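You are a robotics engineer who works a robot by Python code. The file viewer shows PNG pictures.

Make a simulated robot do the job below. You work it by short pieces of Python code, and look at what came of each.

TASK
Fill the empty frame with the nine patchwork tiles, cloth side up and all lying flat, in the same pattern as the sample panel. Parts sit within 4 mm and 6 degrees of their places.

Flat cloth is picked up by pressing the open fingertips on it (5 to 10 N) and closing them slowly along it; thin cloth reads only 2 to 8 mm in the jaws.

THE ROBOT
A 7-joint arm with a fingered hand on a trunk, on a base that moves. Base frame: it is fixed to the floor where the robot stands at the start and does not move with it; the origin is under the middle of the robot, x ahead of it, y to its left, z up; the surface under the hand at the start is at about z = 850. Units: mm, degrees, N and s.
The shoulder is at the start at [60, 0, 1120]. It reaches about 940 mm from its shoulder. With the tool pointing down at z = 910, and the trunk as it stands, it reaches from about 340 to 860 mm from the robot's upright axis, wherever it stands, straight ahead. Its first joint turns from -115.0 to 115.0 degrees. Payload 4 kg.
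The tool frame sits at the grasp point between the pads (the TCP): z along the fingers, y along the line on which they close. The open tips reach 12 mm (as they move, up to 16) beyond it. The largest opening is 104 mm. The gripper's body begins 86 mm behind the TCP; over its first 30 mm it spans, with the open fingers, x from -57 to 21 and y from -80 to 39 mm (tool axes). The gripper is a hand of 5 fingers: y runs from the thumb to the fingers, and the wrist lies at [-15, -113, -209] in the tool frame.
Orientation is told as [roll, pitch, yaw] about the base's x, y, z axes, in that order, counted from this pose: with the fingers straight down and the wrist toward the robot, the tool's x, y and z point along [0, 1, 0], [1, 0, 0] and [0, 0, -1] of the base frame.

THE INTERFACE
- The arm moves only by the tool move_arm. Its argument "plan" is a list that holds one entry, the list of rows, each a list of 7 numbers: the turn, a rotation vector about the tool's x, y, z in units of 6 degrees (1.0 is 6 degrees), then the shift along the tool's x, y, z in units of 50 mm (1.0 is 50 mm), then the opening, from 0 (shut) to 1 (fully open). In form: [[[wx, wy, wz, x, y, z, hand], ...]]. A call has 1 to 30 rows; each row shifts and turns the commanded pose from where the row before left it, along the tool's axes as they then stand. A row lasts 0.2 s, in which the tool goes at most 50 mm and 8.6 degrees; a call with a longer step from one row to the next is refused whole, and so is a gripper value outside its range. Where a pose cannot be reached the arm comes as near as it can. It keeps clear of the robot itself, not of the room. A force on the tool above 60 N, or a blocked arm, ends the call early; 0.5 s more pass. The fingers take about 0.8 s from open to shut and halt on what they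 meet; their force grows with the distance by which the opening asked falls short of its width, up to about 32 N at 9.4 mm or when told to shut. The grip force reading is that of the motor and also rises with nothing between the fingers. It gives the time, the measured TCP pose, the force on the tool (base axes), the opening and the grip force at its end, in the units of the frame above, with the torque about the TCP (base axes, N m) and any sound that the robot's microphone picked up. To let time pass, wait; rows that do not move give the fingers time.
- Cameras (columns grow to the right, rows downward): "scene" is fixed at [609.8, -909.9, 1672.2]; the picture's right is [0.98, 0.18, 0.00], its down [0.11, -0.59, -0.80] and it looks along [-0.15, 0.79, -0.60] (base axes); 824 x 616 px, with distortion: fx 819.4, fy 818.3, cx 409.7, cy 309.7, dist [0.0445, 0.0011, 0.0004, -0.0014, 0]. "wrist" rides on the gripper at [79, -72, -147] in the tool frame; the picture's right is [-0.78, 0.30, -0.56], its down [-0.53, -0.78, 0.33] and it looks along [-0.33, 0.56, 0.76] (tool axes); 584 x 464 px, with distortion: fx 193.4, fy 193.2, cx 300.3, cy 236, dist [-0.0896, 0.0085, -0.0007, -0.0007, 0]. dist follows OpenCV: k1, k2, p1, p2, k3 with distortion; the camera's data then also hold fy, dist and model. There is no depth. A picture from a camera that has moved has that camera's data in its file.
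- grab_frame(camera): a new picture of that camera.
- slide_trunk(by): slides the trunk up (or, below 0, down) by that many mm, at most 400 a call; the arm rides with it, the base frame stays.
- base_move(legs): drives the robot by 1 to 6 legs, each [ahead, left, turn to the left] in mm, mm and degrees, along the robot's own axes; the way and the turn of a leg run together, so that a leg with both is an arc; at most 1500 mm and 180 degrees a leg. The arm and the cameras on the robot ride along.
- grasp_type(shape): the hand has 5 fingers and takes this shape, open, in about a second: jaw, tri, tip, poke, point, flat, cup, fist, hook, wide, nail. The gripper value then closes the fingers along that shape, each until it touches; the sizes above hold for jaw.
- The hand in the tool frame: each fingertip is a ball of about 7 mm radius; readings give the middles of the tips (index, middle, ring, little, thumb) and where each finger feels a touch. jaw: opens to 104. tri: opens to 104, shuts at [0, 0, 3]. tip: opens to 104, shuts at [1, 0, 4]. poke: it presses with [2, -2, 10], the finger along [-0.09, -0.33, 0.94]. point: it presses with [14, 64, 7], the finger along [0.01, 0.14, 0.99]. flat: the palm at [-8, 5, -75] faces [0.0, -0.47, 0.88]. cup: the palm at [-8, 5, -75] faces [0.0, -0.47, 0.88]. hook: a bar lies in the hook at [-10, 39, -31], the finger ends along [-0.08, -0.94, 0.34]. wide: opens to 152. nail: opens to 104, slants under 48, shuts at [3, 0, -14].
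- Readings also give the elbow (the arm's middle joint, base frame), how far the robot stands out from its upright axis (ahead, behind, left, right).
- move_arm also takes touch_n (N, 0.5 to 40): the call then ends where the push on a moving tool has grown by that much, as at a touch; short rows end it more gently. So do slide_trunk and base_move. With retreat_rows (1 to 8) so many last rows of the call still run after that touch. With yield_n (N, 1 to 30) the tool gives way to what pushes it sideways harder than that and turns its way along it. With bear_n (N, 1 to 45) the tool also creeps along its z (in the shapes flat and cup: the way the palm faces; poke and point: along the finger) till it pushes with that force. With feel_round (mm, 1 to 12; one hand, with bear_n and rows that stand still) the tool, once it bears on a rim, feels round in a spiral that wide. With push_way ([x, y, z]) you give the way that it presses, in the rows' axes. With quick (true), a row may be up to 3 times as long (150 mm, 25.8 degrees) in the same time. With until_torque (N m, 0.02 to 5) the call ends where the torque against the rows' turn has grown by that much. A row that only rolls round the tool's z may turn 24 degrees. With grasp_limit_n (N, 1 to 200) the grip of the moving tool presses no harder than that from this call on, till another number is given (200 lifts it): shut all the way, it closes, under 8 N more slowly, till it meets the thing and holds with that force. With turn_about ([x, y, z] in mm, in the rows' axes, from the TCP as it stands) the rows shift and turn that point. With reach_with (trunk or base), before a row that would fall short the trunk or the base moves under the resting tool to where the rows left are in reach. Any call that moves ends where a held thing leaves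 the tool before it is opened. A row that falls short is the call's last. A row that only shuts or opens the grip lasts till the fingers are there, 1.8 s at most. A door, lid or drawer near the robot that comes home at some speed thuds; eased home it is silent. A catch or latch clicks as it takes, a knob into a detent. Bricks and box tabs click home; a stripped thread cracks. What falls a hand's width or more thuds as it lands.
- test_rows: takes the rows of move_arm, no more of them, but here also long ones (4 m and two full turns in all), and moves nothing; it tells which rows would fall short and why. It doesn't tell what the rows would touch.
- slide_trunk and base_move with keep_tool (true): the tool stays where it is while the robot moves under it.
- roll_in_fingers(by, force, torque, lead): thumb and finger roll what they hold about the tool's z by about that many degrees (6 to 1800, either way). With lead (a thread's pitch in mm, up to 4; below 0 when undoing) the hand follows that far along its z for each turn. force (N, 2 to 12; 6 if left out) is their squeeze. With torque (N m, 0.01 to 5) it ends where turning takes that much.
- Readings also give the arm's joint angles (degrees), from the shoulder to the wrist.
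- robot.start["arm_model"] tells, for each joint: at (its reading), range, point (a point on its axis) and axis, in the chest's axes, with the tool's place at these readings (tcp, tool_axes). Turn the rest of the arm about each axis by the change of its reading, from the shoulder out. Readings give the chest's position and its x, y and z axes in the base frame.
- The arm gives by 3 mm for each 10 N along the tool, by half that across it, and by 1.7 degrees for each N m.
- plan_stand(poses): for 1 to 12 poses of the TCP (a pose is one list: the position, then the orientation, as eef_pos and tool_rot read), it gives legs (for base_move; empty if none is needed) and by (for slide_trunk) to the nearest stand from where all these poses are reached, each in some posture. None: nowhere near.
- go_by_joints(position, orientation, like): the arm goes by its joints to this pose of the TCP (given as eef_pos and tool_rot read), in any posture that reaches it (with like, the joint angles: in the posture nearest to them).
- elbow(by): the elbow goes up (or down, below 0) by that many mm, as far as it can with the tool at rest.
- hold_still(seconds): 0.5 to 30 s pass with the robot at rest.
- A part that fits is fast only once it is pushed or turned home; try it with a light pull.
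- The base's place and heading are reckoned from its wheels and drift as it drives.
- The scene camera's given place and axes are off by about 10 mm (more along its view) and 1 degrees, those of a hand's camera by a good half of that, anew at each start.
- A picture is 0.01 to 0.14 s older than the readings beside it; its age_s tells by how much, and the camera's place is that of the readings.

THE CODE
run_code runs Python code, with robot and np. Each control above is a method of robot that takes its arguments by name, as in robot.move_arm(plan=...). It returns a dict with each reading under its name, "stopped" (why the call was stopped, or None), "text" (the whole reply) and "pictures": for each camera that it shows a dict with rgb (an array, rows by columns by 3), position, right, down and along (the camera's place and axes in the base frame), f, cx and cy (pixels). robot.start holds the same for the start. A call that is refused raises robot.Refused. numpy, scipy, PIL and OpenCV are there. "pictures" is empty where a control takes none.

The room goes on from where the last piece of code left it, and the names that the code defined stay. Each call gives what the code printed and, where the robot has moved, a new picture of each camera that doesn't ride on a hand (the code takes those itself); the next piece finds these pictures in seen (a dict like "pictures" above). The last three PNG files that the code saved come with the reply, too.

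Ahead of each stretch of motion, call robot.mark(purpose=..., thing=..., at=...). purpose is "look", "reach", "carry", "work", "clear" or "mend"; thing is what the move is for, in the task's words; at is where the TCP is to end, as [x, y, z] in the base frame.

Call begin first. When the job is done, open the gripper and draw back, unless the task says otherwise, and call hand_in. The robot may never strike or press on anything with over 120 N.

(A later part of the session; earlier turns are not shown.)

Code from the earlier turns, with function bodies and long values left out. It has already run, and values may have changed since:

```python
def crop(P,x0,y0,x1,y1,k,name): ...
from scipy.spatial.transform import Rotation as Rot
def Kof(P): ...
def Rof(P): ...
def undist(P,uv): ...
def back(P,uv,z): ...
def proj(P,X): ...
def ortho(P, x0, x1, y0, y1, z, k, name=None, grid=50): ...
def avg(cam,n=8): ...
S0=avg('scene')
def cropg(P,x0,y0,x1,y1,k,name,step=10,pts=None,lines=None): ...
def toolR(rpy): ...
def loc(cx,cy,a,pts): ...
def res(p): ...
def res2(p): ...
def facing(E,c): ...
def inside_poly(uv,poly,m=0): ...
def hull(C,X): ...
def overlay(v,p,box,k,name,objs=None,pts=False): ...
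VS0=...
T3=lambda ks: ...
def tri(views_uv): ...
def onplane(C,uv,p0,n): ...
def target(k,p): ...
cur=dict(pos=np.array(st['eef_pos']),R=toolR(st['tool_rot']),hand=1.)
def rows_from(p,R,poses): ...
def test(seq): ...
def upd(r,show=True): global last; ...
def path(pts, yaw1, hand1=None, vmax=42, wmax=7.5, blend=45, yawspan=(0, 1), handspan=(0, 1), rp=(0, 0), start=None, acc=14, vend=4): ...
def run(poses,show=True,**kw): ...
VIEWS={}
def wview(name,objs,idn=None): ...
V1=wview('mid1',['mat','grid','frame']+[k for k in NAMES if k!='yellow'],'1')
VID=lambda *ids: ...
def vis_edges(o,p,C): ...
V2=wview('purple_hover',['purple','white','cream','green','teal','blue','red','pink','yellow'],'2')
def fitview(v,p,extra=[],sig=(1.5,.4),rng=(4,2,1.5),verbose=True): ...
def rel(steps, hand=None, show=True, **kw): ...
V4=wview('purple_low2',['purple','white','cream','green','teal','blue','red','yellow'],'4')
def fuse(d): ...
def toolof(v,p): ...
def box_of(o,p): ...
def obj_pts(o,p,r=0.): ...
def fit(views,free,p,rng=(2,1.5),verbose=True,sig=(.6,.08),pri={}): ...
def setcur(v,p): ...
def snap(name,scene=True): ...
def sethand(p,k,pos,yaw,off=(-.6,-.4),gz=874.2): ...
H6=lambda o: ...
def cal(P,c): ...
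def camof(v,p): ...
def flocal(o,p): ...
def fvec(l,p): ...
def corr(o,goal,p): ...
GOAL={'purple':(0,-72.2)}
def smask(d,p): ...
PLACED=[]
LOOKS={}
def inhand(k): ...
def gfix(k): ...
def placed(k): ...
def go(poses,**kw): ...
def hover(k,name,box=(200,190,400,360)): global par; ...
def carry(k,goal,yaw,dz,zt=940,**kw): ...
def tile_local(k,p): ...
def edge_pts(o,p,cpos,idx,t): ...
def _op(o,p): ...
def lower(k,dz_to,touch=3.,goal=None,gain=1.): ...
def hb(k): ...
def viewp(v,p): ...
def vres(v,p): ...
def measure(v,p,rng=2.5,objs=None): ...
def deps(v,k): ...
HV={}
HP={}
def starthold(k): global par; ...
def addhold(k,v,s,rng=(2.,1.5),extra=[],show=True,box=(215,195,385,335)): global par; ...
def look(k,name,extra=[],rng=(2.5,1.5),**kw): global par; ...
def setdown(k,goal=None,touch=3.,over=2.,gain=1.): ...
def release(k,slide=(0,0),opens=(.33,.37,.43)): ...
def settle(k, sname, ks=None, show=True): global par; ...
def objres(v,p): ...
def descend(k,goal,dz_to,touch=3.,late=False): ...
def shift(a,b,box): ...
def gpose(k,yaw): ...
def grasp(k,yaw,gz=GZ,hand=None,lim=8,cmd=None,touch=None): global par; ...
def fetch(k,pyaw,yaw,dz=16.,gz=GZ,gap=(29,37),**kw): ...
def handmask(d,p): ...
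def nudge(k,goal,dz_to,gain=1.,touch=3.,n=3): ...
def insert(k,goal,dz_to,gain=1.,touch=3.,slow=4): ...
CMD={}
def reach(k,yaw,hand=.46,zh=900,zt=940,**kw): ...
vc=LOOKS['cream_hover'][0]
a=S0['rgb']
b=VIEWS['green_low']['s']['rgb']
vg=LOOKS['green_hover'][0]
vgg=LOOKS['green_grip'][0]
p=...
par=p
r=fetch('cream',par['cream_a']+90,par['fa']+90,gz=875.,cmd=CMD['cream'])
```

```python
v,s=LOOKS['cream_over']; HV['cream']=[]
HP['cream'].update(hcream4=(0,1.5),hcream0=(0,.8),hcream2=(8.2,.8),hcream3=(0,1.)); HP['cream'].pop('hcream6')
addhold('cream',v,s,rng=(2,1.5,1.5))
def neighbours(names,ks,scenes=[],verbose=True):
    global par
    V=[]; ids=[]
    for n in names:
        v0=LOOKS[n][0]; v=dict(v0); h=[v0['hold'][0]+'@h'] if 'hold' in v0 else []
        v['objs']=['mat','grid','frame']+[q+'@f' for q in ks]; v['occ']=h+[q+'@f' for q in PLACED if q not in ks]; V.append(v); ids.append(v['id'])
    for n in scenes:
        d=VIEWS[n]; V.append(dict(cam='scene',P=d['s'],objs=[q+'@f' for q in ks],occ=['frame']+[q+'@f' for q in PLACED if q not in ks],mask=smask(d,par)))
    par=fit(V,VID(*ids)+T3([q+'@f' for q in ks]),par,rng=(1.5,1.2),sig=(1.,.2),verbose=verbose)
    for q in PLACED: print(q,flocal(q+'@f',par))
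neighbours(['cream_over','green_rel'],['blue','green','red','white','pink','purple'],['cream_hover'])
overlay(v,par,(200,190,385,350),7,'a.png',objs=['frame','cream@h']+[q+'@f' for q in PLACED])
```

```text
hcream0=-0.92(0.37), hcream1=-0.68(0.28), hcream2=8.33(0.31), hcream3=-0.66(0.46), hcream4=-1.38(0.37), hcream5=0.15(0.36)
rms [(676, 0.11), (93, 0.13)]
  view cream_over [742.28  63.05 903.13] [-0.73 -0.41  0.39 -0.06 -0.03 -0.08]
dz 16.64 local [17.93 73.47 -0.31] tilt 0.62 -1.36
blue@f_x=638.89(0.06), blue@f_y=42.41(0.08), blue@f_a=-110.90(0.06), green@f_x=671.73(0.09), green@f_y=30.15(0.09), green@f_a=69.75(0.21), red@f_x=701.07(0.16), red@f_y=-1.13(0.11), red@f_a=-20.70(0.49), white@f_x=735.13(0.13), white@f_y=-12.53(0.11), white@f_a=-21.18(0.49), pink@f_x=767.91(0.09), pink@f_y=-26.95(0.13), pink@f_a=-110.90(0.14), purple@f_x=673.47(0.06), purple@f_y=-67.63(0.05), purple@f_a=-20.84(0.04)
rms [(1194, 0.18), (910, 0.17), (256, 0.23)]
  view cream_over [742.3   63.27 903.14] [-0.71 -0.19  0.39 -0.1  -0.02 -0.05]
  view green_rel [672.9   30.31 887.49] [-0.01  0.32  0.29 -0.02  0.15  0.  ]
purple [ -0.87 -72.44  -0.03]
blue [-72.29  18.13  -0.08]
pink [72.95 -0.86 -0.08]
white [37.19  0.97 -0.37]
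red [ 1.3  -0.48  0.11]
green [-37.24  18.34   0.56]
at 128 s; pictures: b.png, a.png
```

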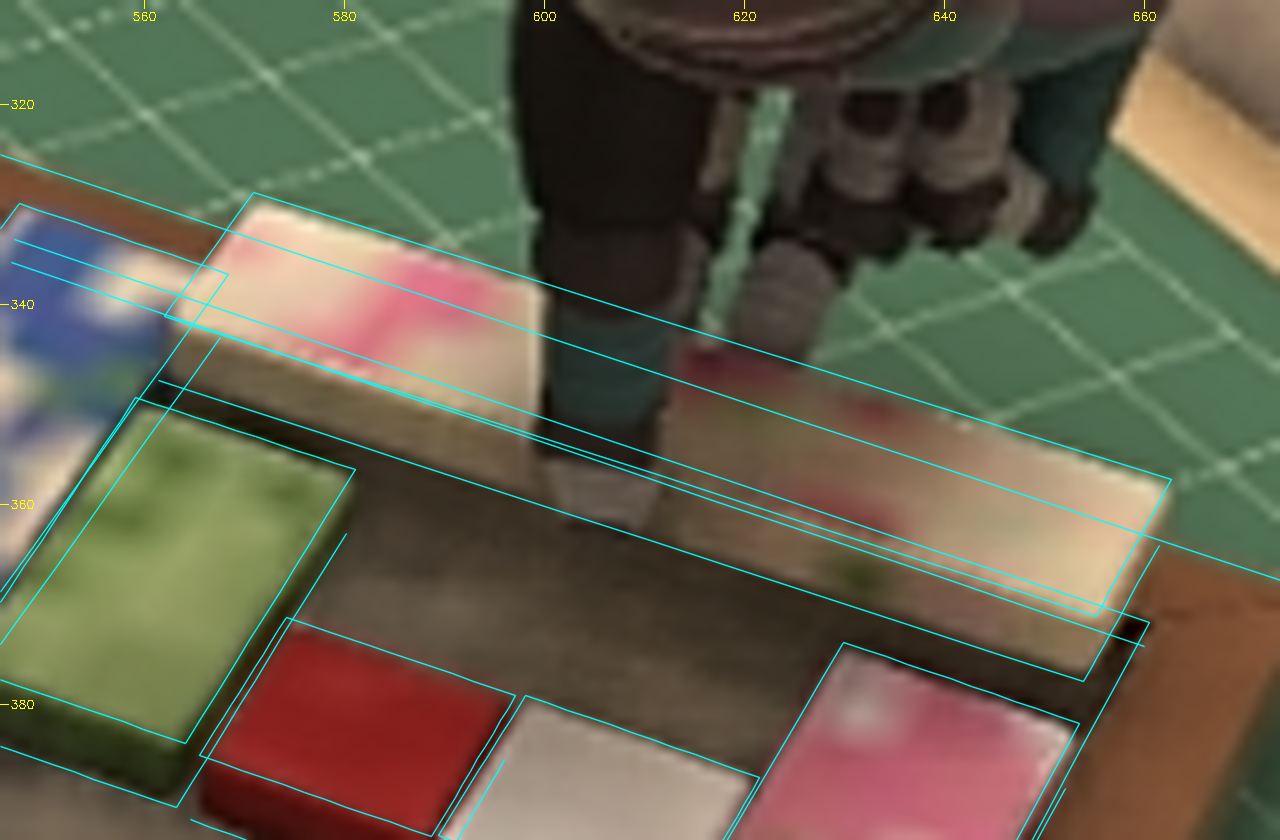

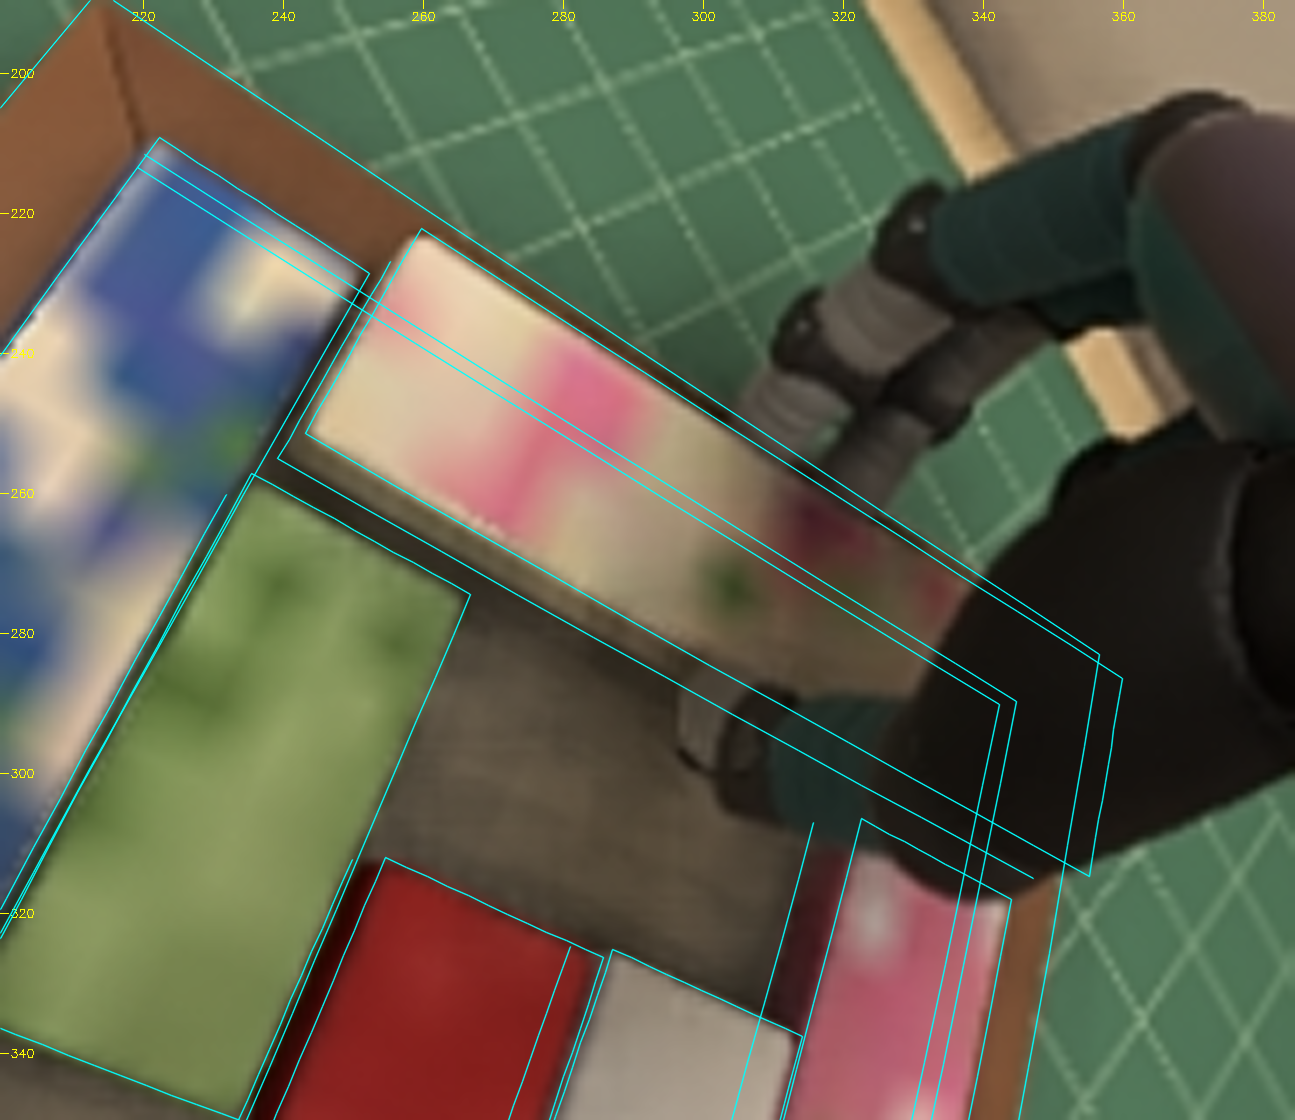

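```python
def rel(steps,hand=None,show=True,**kw):
    # steps: (dx,dy,dz,dyaw[,hand[,tilt rotvec in base axes]]), one row each
    p=cur['pos'].copy(); R=cur['R'].copy(); poses=[]
    for s in steps:
        p=p+np.array(s[:3],float); R=Rot.from_euler('z',s[3],degrees=True).as_matrix()@R
        if len(s)>5: R=Rot.from_rotvec(np.radians(s[5])).as_matrix()@R
        poses.append((p.copy(),R.copy(),s[4] if len(s)>4 else (cur['hand'] if hand is None else hand)))
    return run(poses,show=show,**kw)
setcur(v,par); prev=cur['pos'].copy(); ey=np.r_[fvec((0,1),par),0]; e=fvec((.1,0),par)
r=rel([(e[0],e[1],-.4,.15,0.,ey*.65),(0,0,-1.,.15,0.,ey*.6)]+[(0,0,-1.2,0,0.)]*3+[(0,0,-1.8,0,0.)]*3,touch_n=3.); print(r['moment'])
look('cream','cream_over2'); print('moved',cur['pos']-prev)
```

```text
t 129.6 pos [743.0, 62.9, 893.5] rot [1.3, 0.2, 69.6] F [-0.2, 0.0, -0.6] gap 31.6 grip 8.2 stop None
  tips [[7.2, 21.8, 4.3], [-9.3, 22.3, 3.2], [-25.4, -4.7, -64.9], [-36.7, -5.6, -70.3], [-0.2, -23.8, 3.2]] joints [22.1, 84.2, 67.8, 38.3, -34.4, 63.9, -66.4]
   {'touch': [[8.0, 17.8, 4.2], [-8.8, 17.6, 2.9], None, None, [-0.6, -17.7, 2.8]], "joints allow a turn about the tool's z of": [160.0, -10.0]}
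  rows 8 err [ 0.6  -0.34  0.76] [-0.1   0.08  0.23]
[-0.01, 0.0, 0.01]
hcream0=-0.99(0.28), hcream1=-0.59(0.22), hcream2=8.51(0.23), hcream3=-0.94(0.35), hcream4=-1.38(0.30), hcream5=0.15(0.29)
rms [(675, 0.12), (94, 0.15), (668, 0.11), (76, 0.14)]
  view cream_over2 [741.95  62.47 894.11] [-1.34  0.22  0.26 -0.09  0.08 -0.1 ]
dz 7.42 local [17.72 72.89  0.18] tilt 0.72 -0.11
moved [-0.35 -0.8  -9.03]
at 130 s; pictures: scene, a.png, b.png
```

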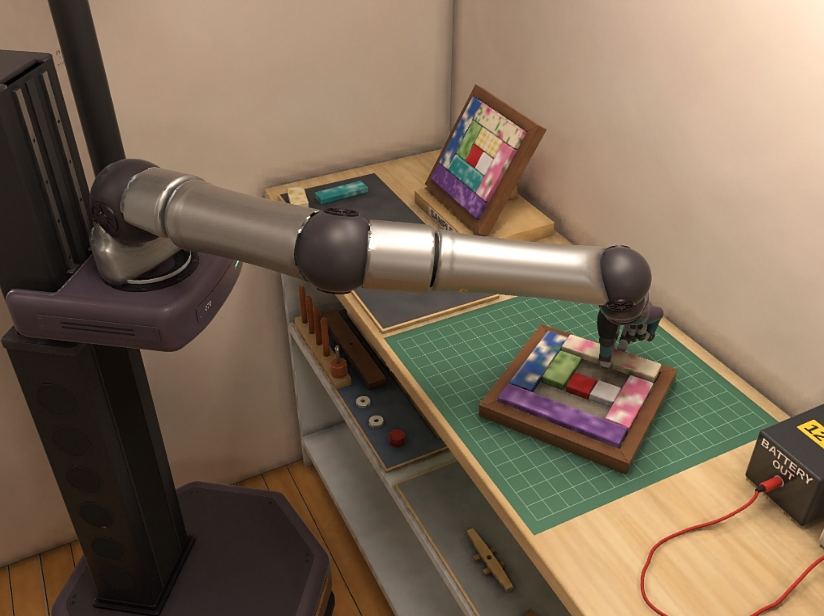

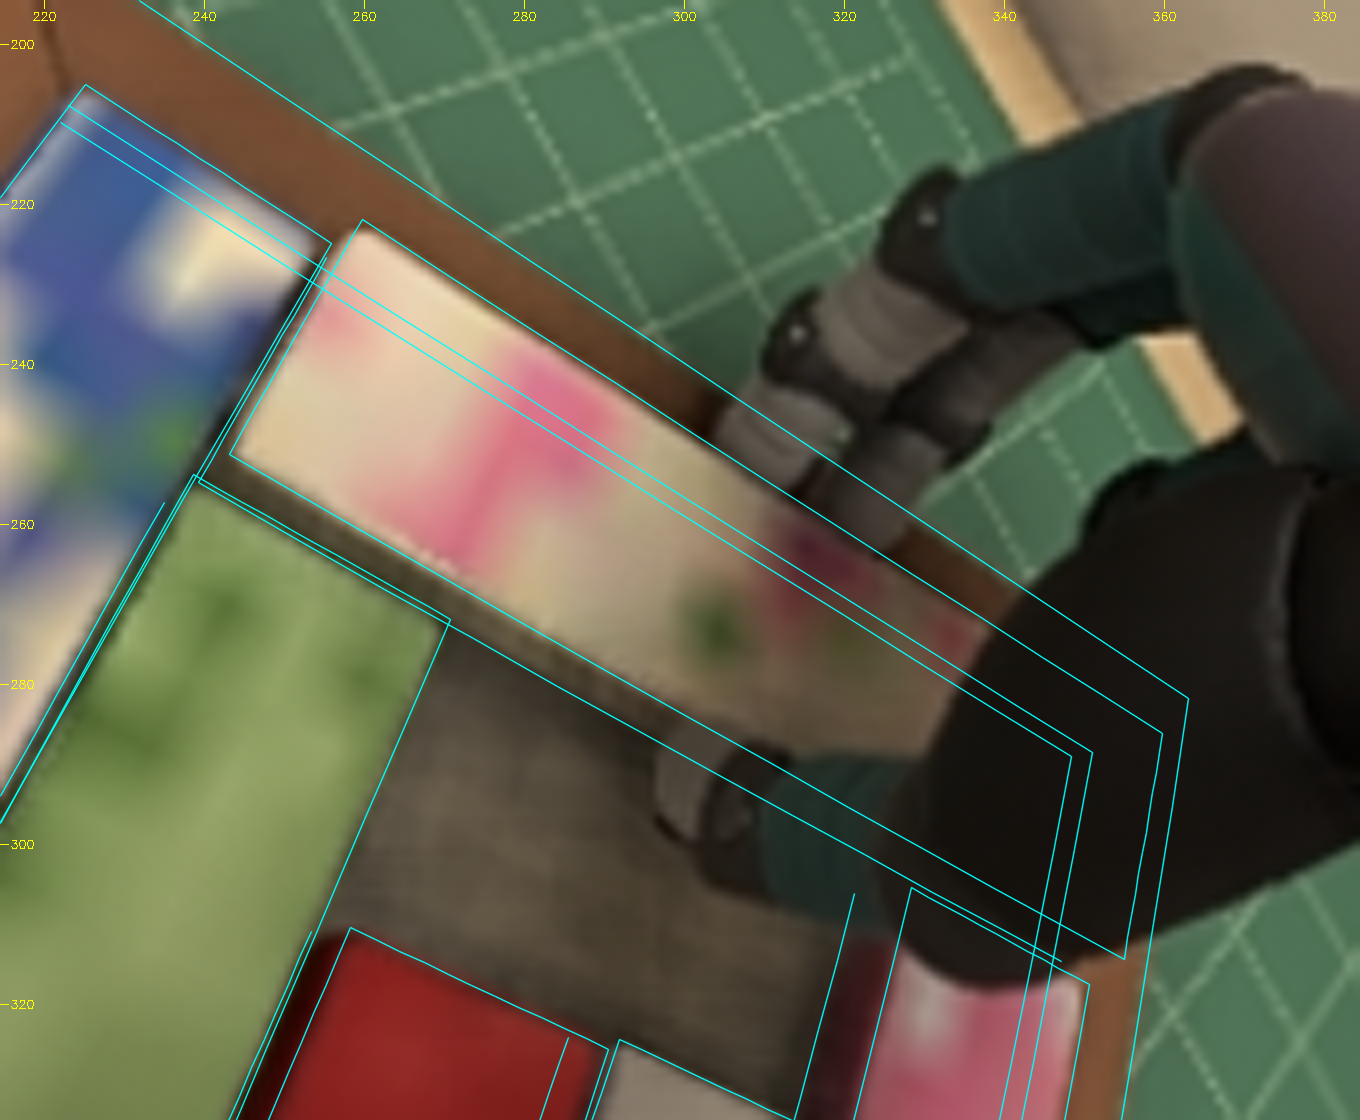

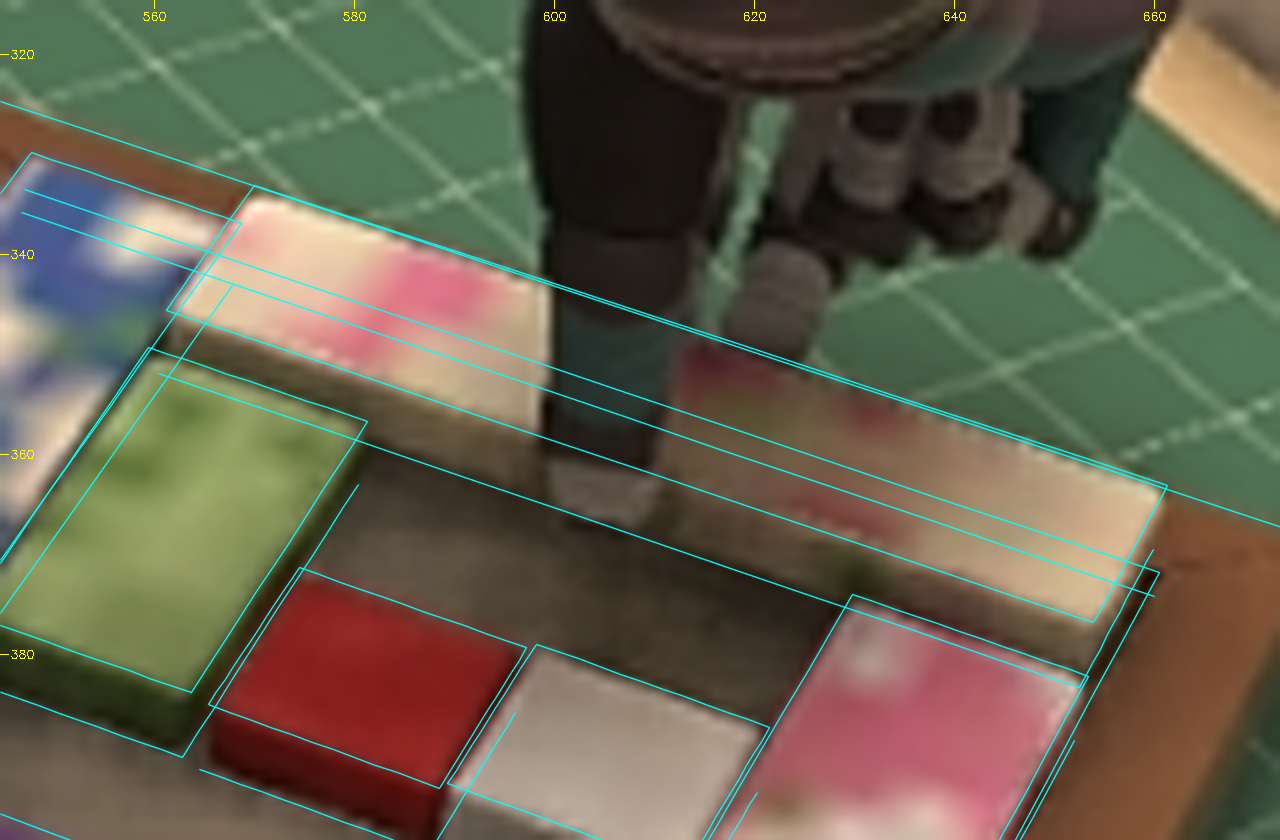

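```python
prev,e,D=setdown('cream',goal=(17.7,72.0),over=.3)
look('cream','cream_down'); print('moved',cur['pos']-prev,'asked',e,D)
```

```text
cream@h local [17.72 72.89  0.18] error to fix [-0.02 -0.89 -0.18]
t 132.6 pos [741.9, 61.4, 886.8] rot [1.2, 0.2, 69.5] F [-0.1, 1.2, 0.8] gap 31.2 grip 7.8 stop stopped in row 12: the force on the tool changed by as much as was asked; the commanded pose now lies on the row's line, as far along as the tool got
  tips [[9.0, 22.5, 4.8], [-8.1, 22.2, 4.4], [-25.7, -4.7, -64.8], [-36.7, -5.6, -70.3], [-0.2, -23.8, 3.2]] joints [22.4, 85.2, 69.1, 38.5, -36.1, 63.7, -66.3]
   {'touch': [[9.2, 15.9, 3.5], [-9.9, 18.6, 5.3], None, None, [0.3, -18.8, 3.9]], "joints allow a turn about the tool's z of": [160.0, -10.0], 'stopped in row 12': "the force on the tool changed by as much as was asked; the commanded pose now lies on the row's line, as far along as the tool got"}
  rows 12 err [ 0.28 -0.25  0.52] [-0.   -0.07  0.15]
[0.01, -0.02, -0.01]
hcream0=-0.98(0.23), hcream1=-0.70(0.19), hcream2=8.50(0.20), hcream3=-0.98(0.30), hcream4=-1.32(0.27), hcream5=0.04(0.26)
rms [(675, 0.13), (94, 0.15), (669, 0.12), (76, 0.15), (669, 0.13), (71, 0.15)]
  view cream_down [741.38  61.92 887.45] [-1.01  0.22  0.36 -0.04  0.04 -0.05]
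dz 0.78 local [17.37 72.06  0.28] tilt 0.8 -0.08
moved [-0.58 -0.54 -6.65] asked [-0.34 -0.82 -0.18] 7.722469923248286
at 133 s; pictures: scene, a.png, b.png
```

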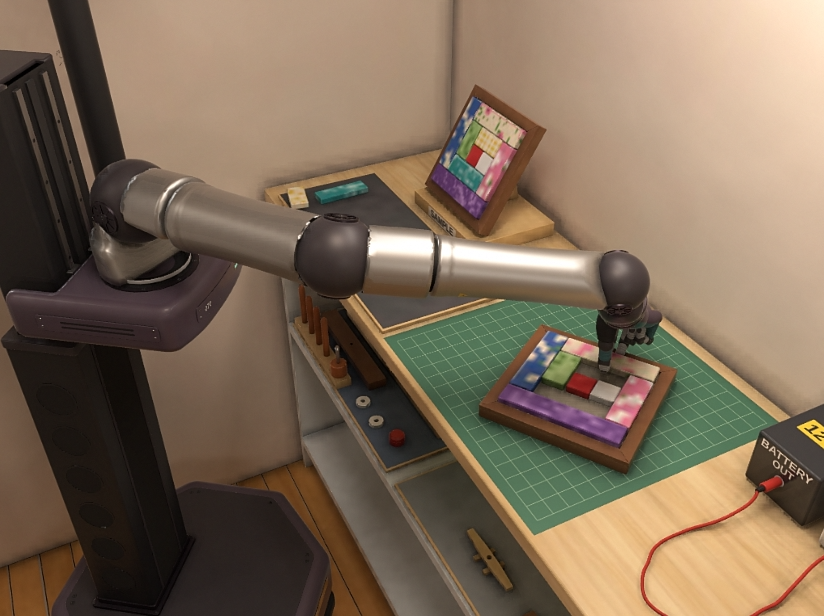

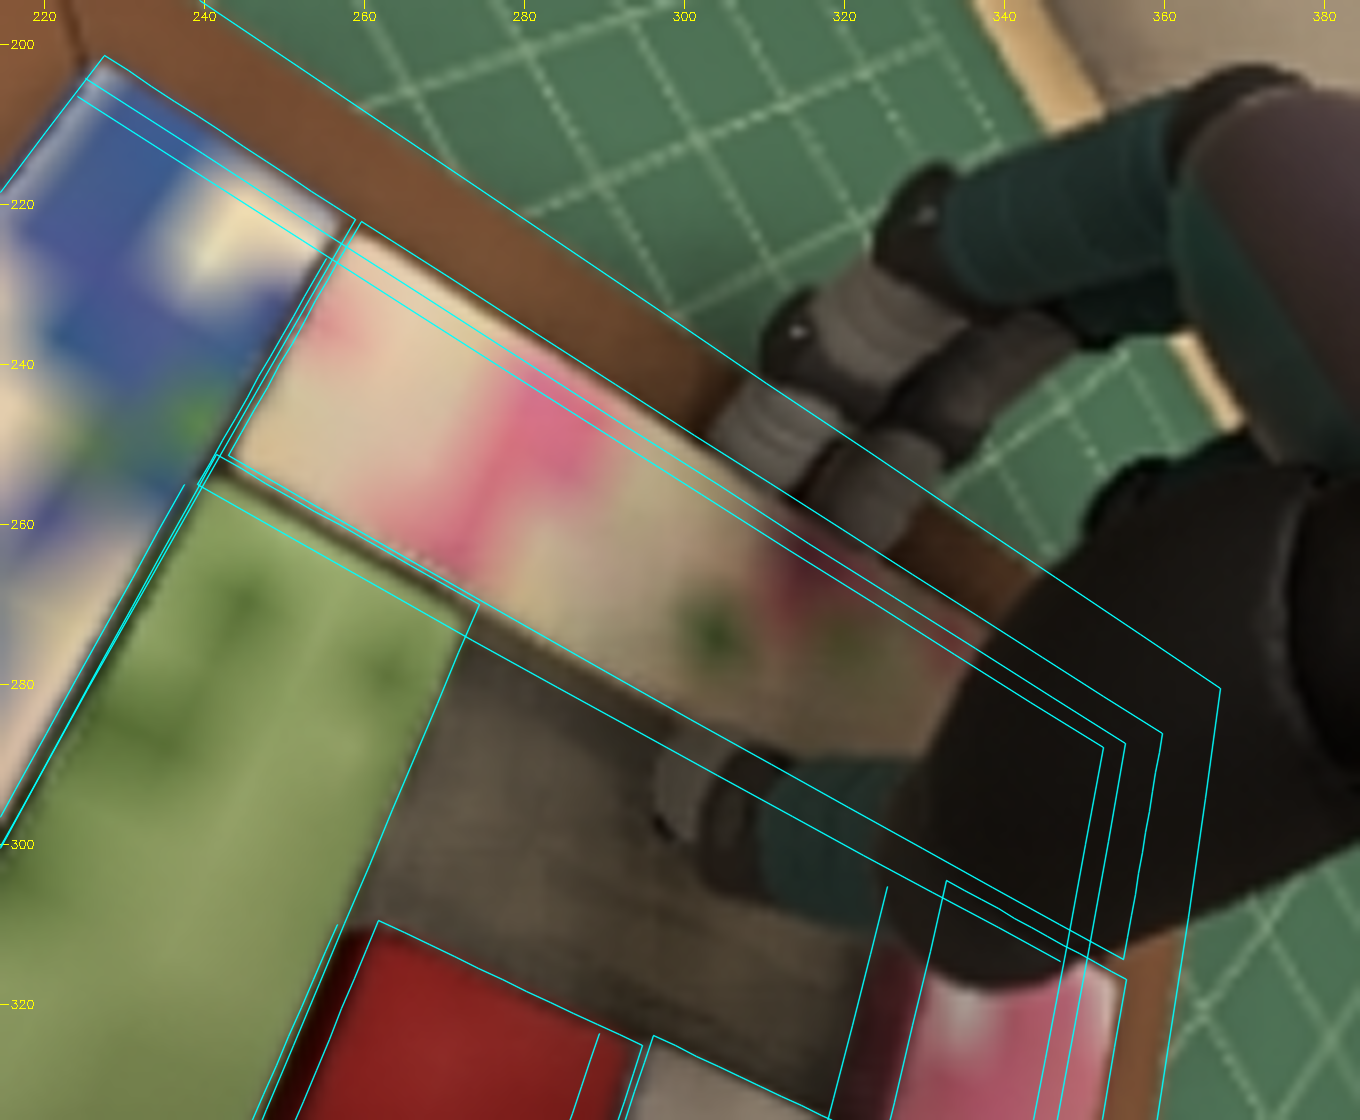

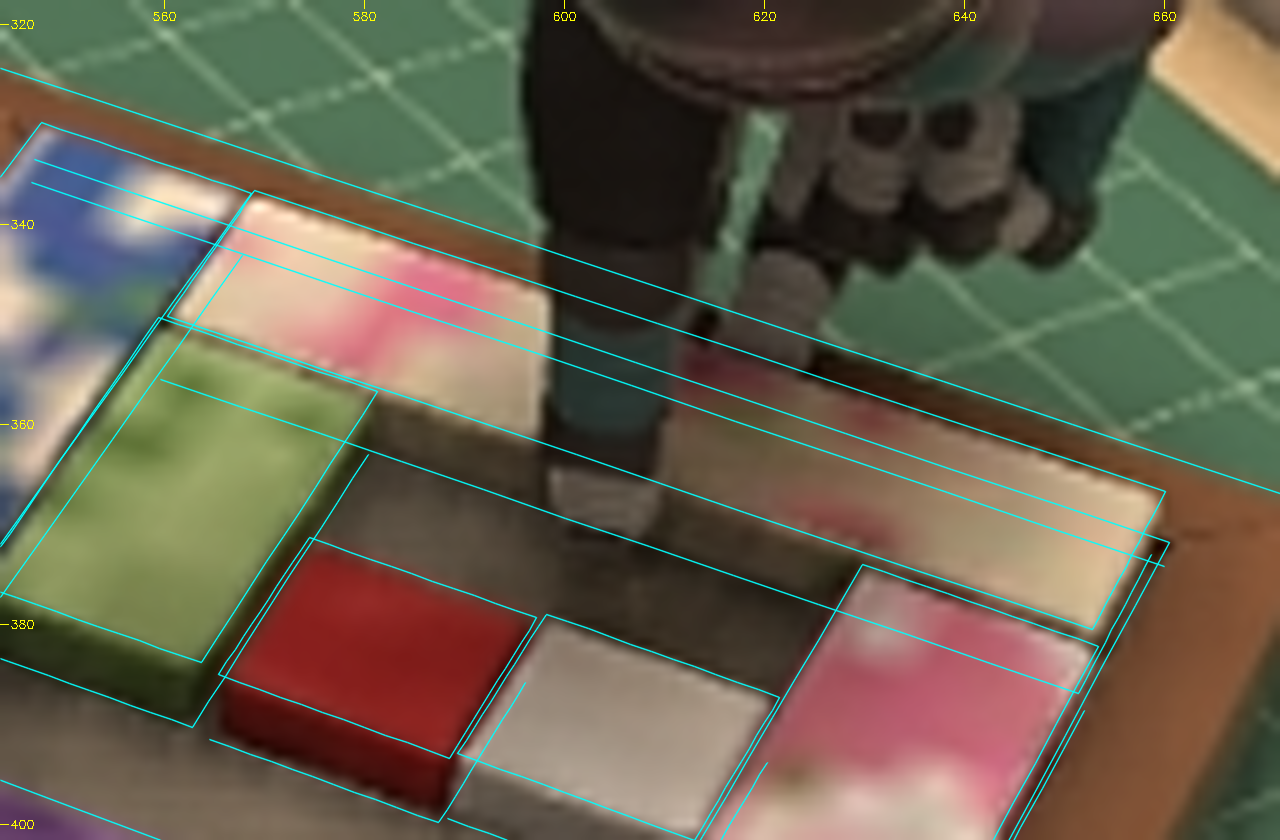

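```python
prev,e,D=nudge('cream',(17.6,73.3),par['cream@h_dz']-.15)
look('cream','cream_down2',show=False); print('moved',cur['pos']-prev,'asked',e,D)
```

```text
cream@h local [17.37 72.06  0.28] error to fix [ 0.23  1.24 -0.28]
t 133.3 pos [742.1, 61.6, 886.7] rot [1.3, 0.2, 69.1] F [-0.1, 0.1, 0.6] gap 30.5 grip 7.9 stop None
  tips [[9.0, 22.5, 4.8], [-8.4, 22.0, 3.2], [-25.7, -4.7, -64.8], [-36.7, -5.6, -70.3], [-0.2, -23.8, 3.2]] joints [22.5, 85.1, 69.0, 38.9, -36.1, 63.2, -65.8]
   {'touch': [[9.5, 16.7, 4.0], [-11.2, 17.8, 6.5], None, None, [-0.4, -19.3, 3.4]], "joints allow a turn about the tool's z of": [160.0, -10.0]}
  rows 3 err [ 0.07 -1.4  -0.6 ] [ 0.    0.06 -0.14]
hcream0=-0.99(0.20), hcream1=-0.78(0.17), hcream2=8.49(0.19), hcream3=-1.05(0.27), hcream4=-1.29(0.24), hcream5=-0.02(0.23)
rms [(675, 0.14), (93, 0.15), (669, 0.13), (76, 0.17), (670, 0.13), (71, 0.13), (664, 0.13), (72, 0.16)]
  view cream_down2 [741.4   62.12 887.36] [-0.9   0.5  -0.08 -0.02  0.02 -0.06]
dz 0.7 local [17.33 72.17 -0.16] tilt 0.88 -0.07
moved [ 0.02  0.2  -0.09] asked [ 0.65  1.07 -0.28] 0.15000000000000002
at 133 s; pictures: scene
```

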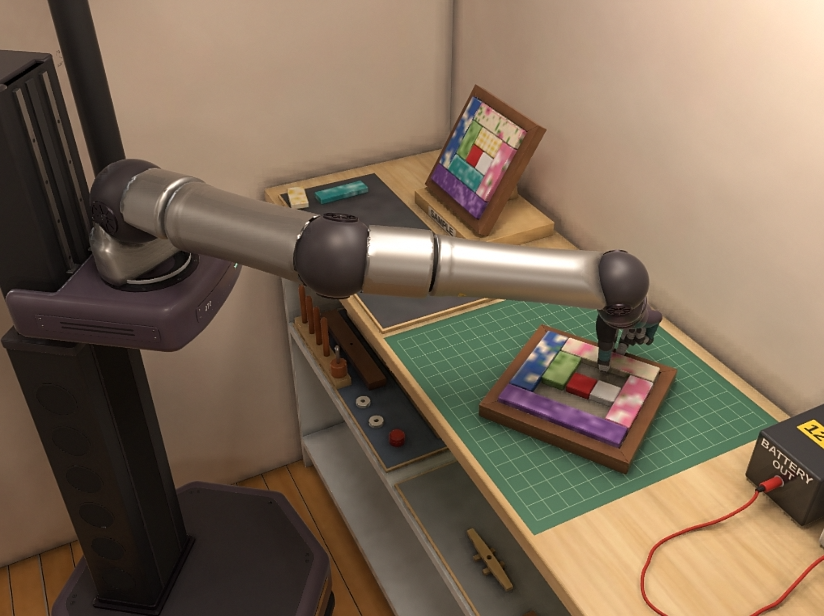

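```python
prev,e,D=nudge('cream',(17.5,73.4),par['cream@h_dz']-.3)
look('cream','cream_down3',show=False); print('moved',cur['pos']-prev,'asked',e,D)
```

```text
cream@h local [17.33 72.17 -0.16] error to fix [0.17 1.23 0.16]
t 134.4 pos [742.9, 62.9, 886.6] rot [1.3, 0.2, 69.1] F [-1.1, -1.2, 0.5] gap 30.6 grip 7.8 stop None
  tips [[8.8, 20.9, 2.2], [-9.6, 20.8, 3.0], [-25.7, -4.7, -64.8], [-36.7, -5.6, -70.3], [-0.2, -23.8, 3.2]] joints [22.2, 85.1, 68.9, 38.5, -36.1, 63.3, -65.8]
   {'touch': [[9.2, 16.3, 3.6], [-10.6, 17.7, 4.9], None, None, [-0.1, -18.1, 4.2]], "joints allow a turn about the tool's z of": [160.0, -10.0]}
  rows 3 err [ 0.9  -0.31 -0.46] [ 0.    0.09 -0.08]
hcream0=-0.94(0.18), hcream1=-0.88(0.16), hcream2=8.50(0.17), hcream3=-1.14(0.25), hcream4=-1.29(0.23), hcream5=-0.05(0.22)
rms [(675, 0.14), (93, 0.17), (669, 0.14), (76, 0.19), (670, 0.12), (71, 0.13), (665, 0.13), (72, 0.14), (659, 0.13), (71, 0.19)]
  view cream_down3 [742.14  63.05 887.21] [-0.96  0.45  0.5  -0.04  0.03 -0.01]
dz 0.54 local [17.63 73.2  -0.12] tilt 0.91 -0.01
moved [ 0.75  0.93 -0.15] asked [0.6  1.09 0.16] 0.3
at 134 s; pictures: scene
```

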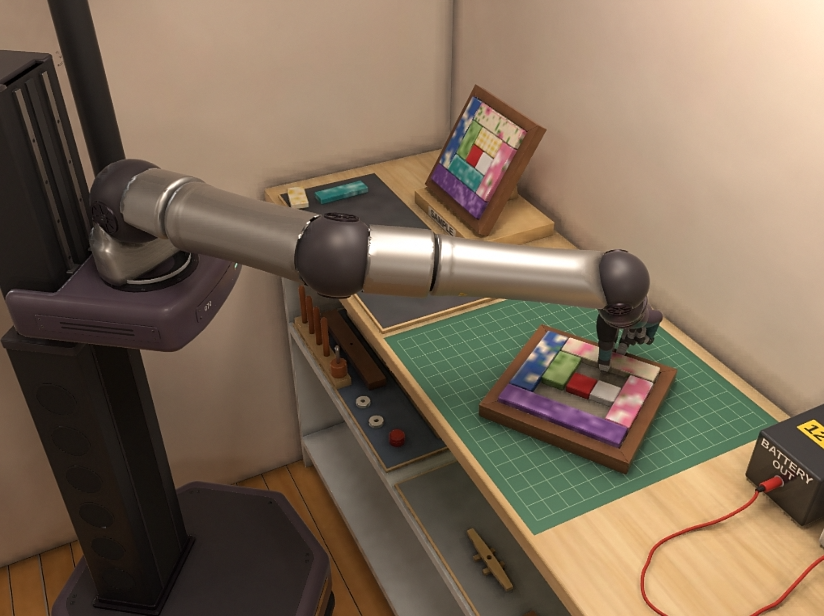

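```python
v=release('cream',opens=(.33,.37,.43))
r=reach('teal',par['teal_a']+90)
if r:
    hover('teal','teal_hover',(100,120,420,400)); VIEWS['teal_hover']['elbow']=np.array(last['elbow'])
    neighbours(['cream_rel'],['blue','green','red','white','pink','purple','cream'],['teal_hover'])
    s=dict(cam='scene',P=VIEWS['teal_hover']['s'],objs=[q+'@f' for q in PLACED]); cropg(s['P'],485,320,675,465,7,'c.png')
```

```text
t 136.0 pos [743.8, 63.6, 887.3] rot [1.3, 0.1, 69.1] F [0.2, 0.8, 2.6] gap 44.5 grip 0.2 stop None
  tips [[9.4, 28.8, 4.3], [-8.7, 31.1, 4.3], [-24.7, -6.5, -57.1], [-37.4, -7.6, -63.6], [0.2, -30.9, 3.0]] joints [22.1, 85.1, 68.9, 38.5, -36.0, 63.3, -65.7]
   {'touch': [None, [-12.8, 29.5, 12.3], None, None, None], "joints allow a turn about the tool's z of": [160.0, -10.0]}
  rows 3 err [ 1.66  0.55 -0.71] [ 0.13 -0.02  0.07]
t 141.6 pos [207.0, 534.5, 897.8] rot [0.3, -0.1, 129.0] F [0.2, -0.1, -0.3] gap 47.2 grip 0.0 stop None
  tips [[8.2, 30.9, 4.1], [-8.7, 31.1, 4.3], [-24.5, -7.4, -55.5], [-35.8, -9.6, -62.1], [0.0, -31.8, 3.4]] joints [-23.9, 71.8, 67.2, 86.9, -43.9, 38.0, -41.3]
   {"joints allow a turn about the tool's z of": [80.0, -130.0]}
  rows 22 err [-0.44 -1.22 -2.2 ] [-0.11  0.3  -0.05]
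  elbow [364.9, 134.7, 1233.4]

rms [(146, 0.12)]
  view teal_hover [206.38 533.37 897.77] [-1.5  -1.56 -0.08 -0.05  0.04 -0.03]
[  0.27  -0.08 128.92]
blue@f_x=638.70(0.06), blue@f_y=42.34(0.09), blue@f_a=-111.47(0.07), green@f_x=671.54(0.10), green@f_y=29.12(0.14), green@f_a=69.80(0.22), red@f_x=701.43(0.17), red@f_y=-1.33(0.12), red@f_a=-20.35(0.45), white@f_x=735.05(0.13), white@f_y=-12.68(0.12), white@f_a=-20.88(0.46), pink@f_x=767.72(0.10), pink@f_y=-27.12(0.13), pink@f_a=-110.88(0.16), purple@f_x=673.33(0.06), purple@f_y=-67.85(0.09), purple@f_a=-20.99(0.06), cream@f_x=742.18(0.34), cream@f_y=61.88(0.17), cream@f_a=-20.72(0.16)
rms [(1182, 0.14), (351, 0.23)]
  view cream_rel [742.47  64.46 888.15] [-0.62  0.58  0.12 -0.15  0.03 -0.03]
purple [ -0.92 -72.7   -0.17]
blue [-72.45  18.    -0.66]
pink [72.83 -1.08 -0.06]
white [37.17  0.81 -0.07]
red [ 1.71 -0.53  0.47]
green [-37.06  17.31   0.61]
cream [17.33 73.03  0.09]
at 142 s; pictures: scene, a.png, c.png
```

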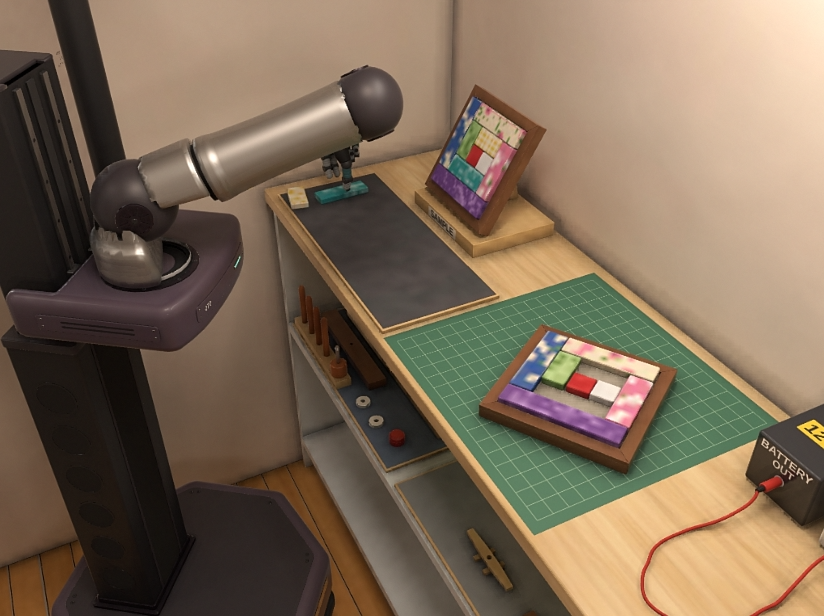

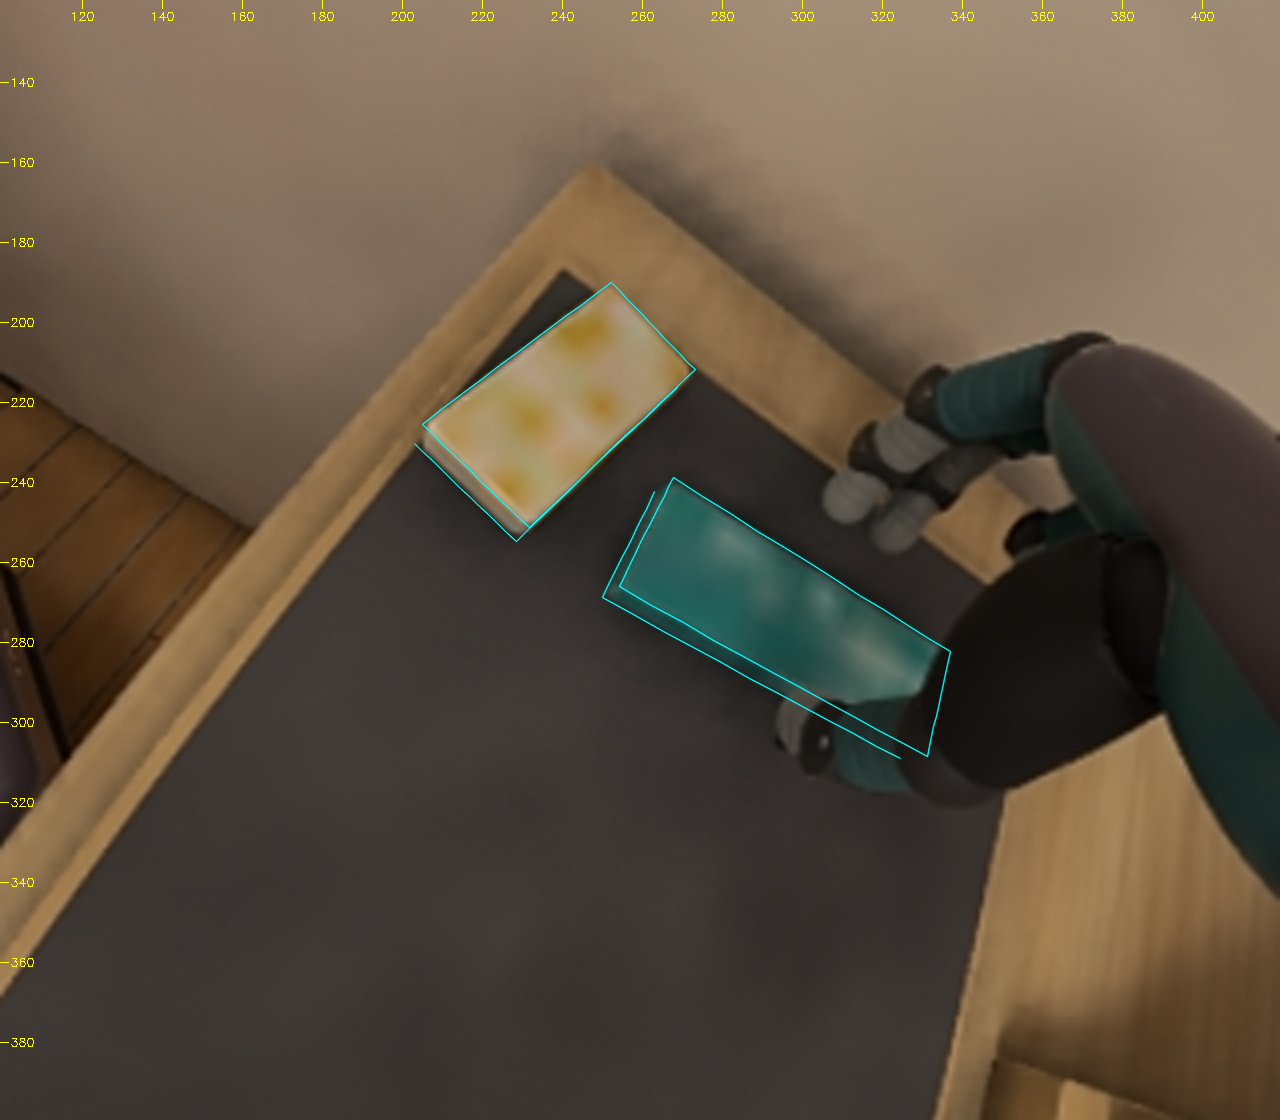

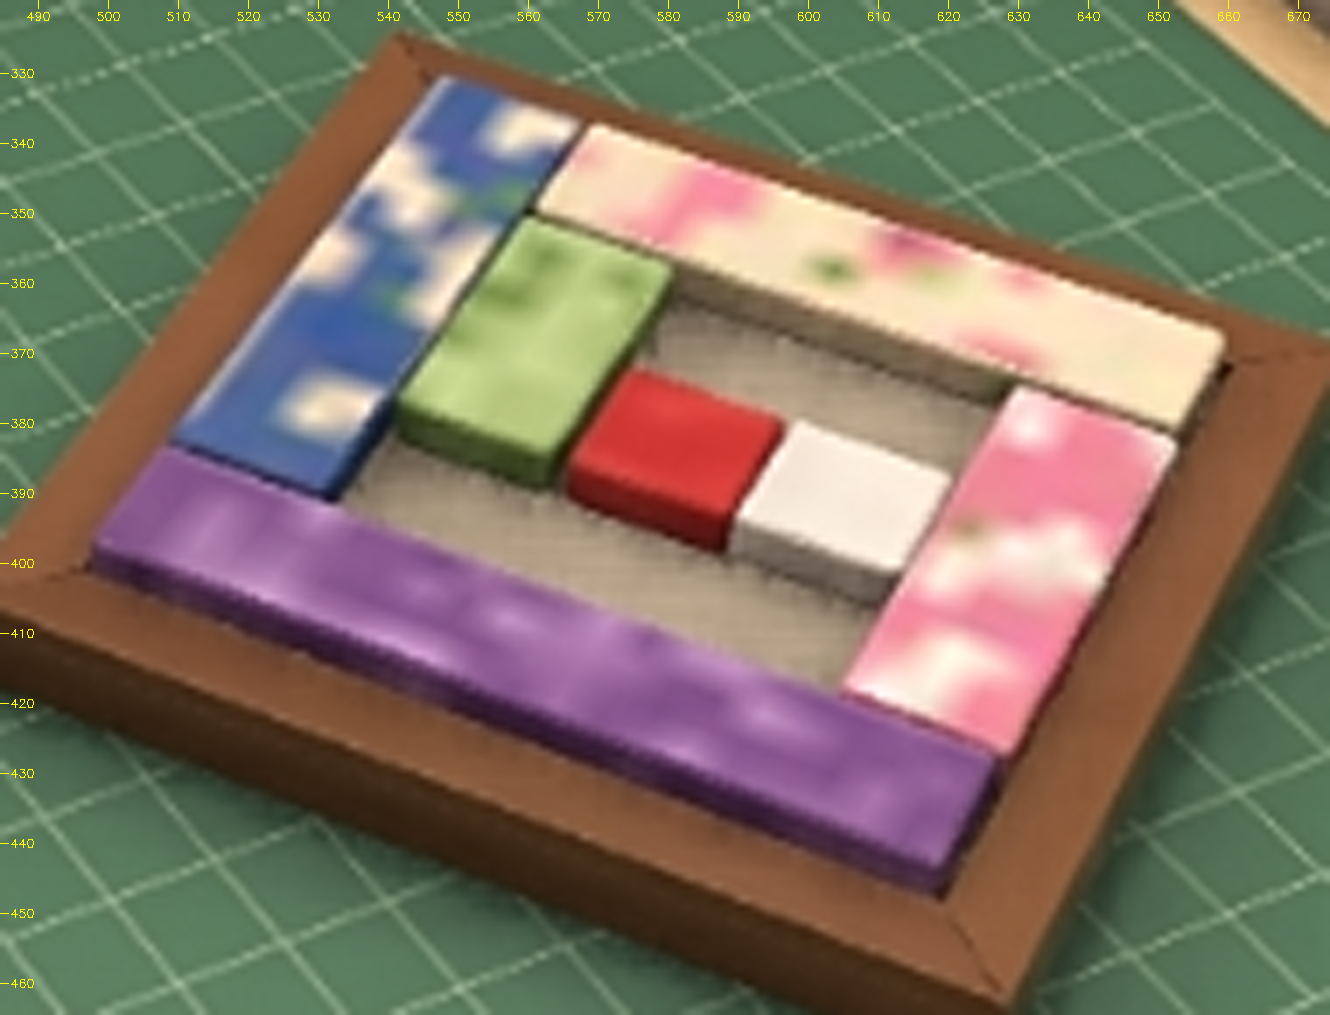

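```python
GOAL['teal']=(0.1,-36.7)
r=fetch('teal',par['teal_a']+90,par['fa']+90,dz=17.,gz=874.6,cmd=CMD['teal'])
if r is not None: v,s=look('teal','teal_over')
```

```text
t 144.5 pos [207.7, 535.4, 873.9] rot [-0.2, 0.2, 128.9] F [-0.4, 0.0, 0.9] gap 31.9 grip 7.7 stop None
  tips [[8.8, 22.9, 3.0], [-10.0, 22.8, 4.9], [-24.5, -7.3, -60.3], [-36.4, -8.1, -66.8], [-0.8, -23.0, 2.8]] joints [-24.9, 73.9, 65.1, 86.1, -45.1, 36.0, -42.1]
   {'mean force': [-0.19, 0.23, 0.0], 'touch': [[9.4, 18.0, 3.2], [-10.1, 18.2, 4.5], None, None, [0.7, -18.9, 3.2]], "joints allow a turn about the tool's z of": [80.0, -130.0]}
  rows 7 err [ 0.26 -0.32 -0.7 ] [-0.03 -0.28 -0.15]

rms [(90, 0.12)]
  view teal_grip [208.02 535.69 873.5 ] [-0.3  -0.51 -0.28 -0.01 -0.02 -0.01]
in hand from tray [-0.15  0.01  7.07] [-0.12  0.18 -0.1 ]
t 150.7 pos [689.5, -32.2, 905.0] rot [-0.1, 0.2, 69.3] F [0.0, 0.6, -0.3] gap 30.3 grip 7.8 stop None
  tips [[8.0, 23.4, 3.8], [-8.4, 22.2, 3.6], [-24.5, -4.3, -64.6], [-36.6, -5.4, -71.4], [-0.8, -23.0, 2.8]] joints [39.5, 80.0, 69.0, 56.3, -34.9, 60.9, -69.0]
   {'touch': [[9.7, 17.8, 3.9], [-8.8, 18.8, 4.1], None, None, [-0.2, -17.5, 3.2]], "joints allow a turn about the tool's z of": [200.0, -40.0]}
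  rows 25 err [2.27 1.57 2.47] [-0.22 -0.02  0.11]
  elbow [325.9, -222.3, 1184.0]
hteal0=-0.47(0.27), hteal1=-0.45(0.21), hteal2=7.43(0.28), hteal3=-0.38(0.48), hteal4=0.63(0.32), hteal5=1.04(0.27), hteal6=0.25(0.21)
rms [(47, 0.13), (746, 0.09), (61, 0.21)]
  view teal_over [688.95 -31.39 904.59] [-0.24  0.49 -0.61 -0.05 -0.07 -0.04]
dz 19.01 local [  1.21 -33.52  -0.88] tilt 0.29 0.46
at 151 s; pictures: scene, a.png, b.png
```

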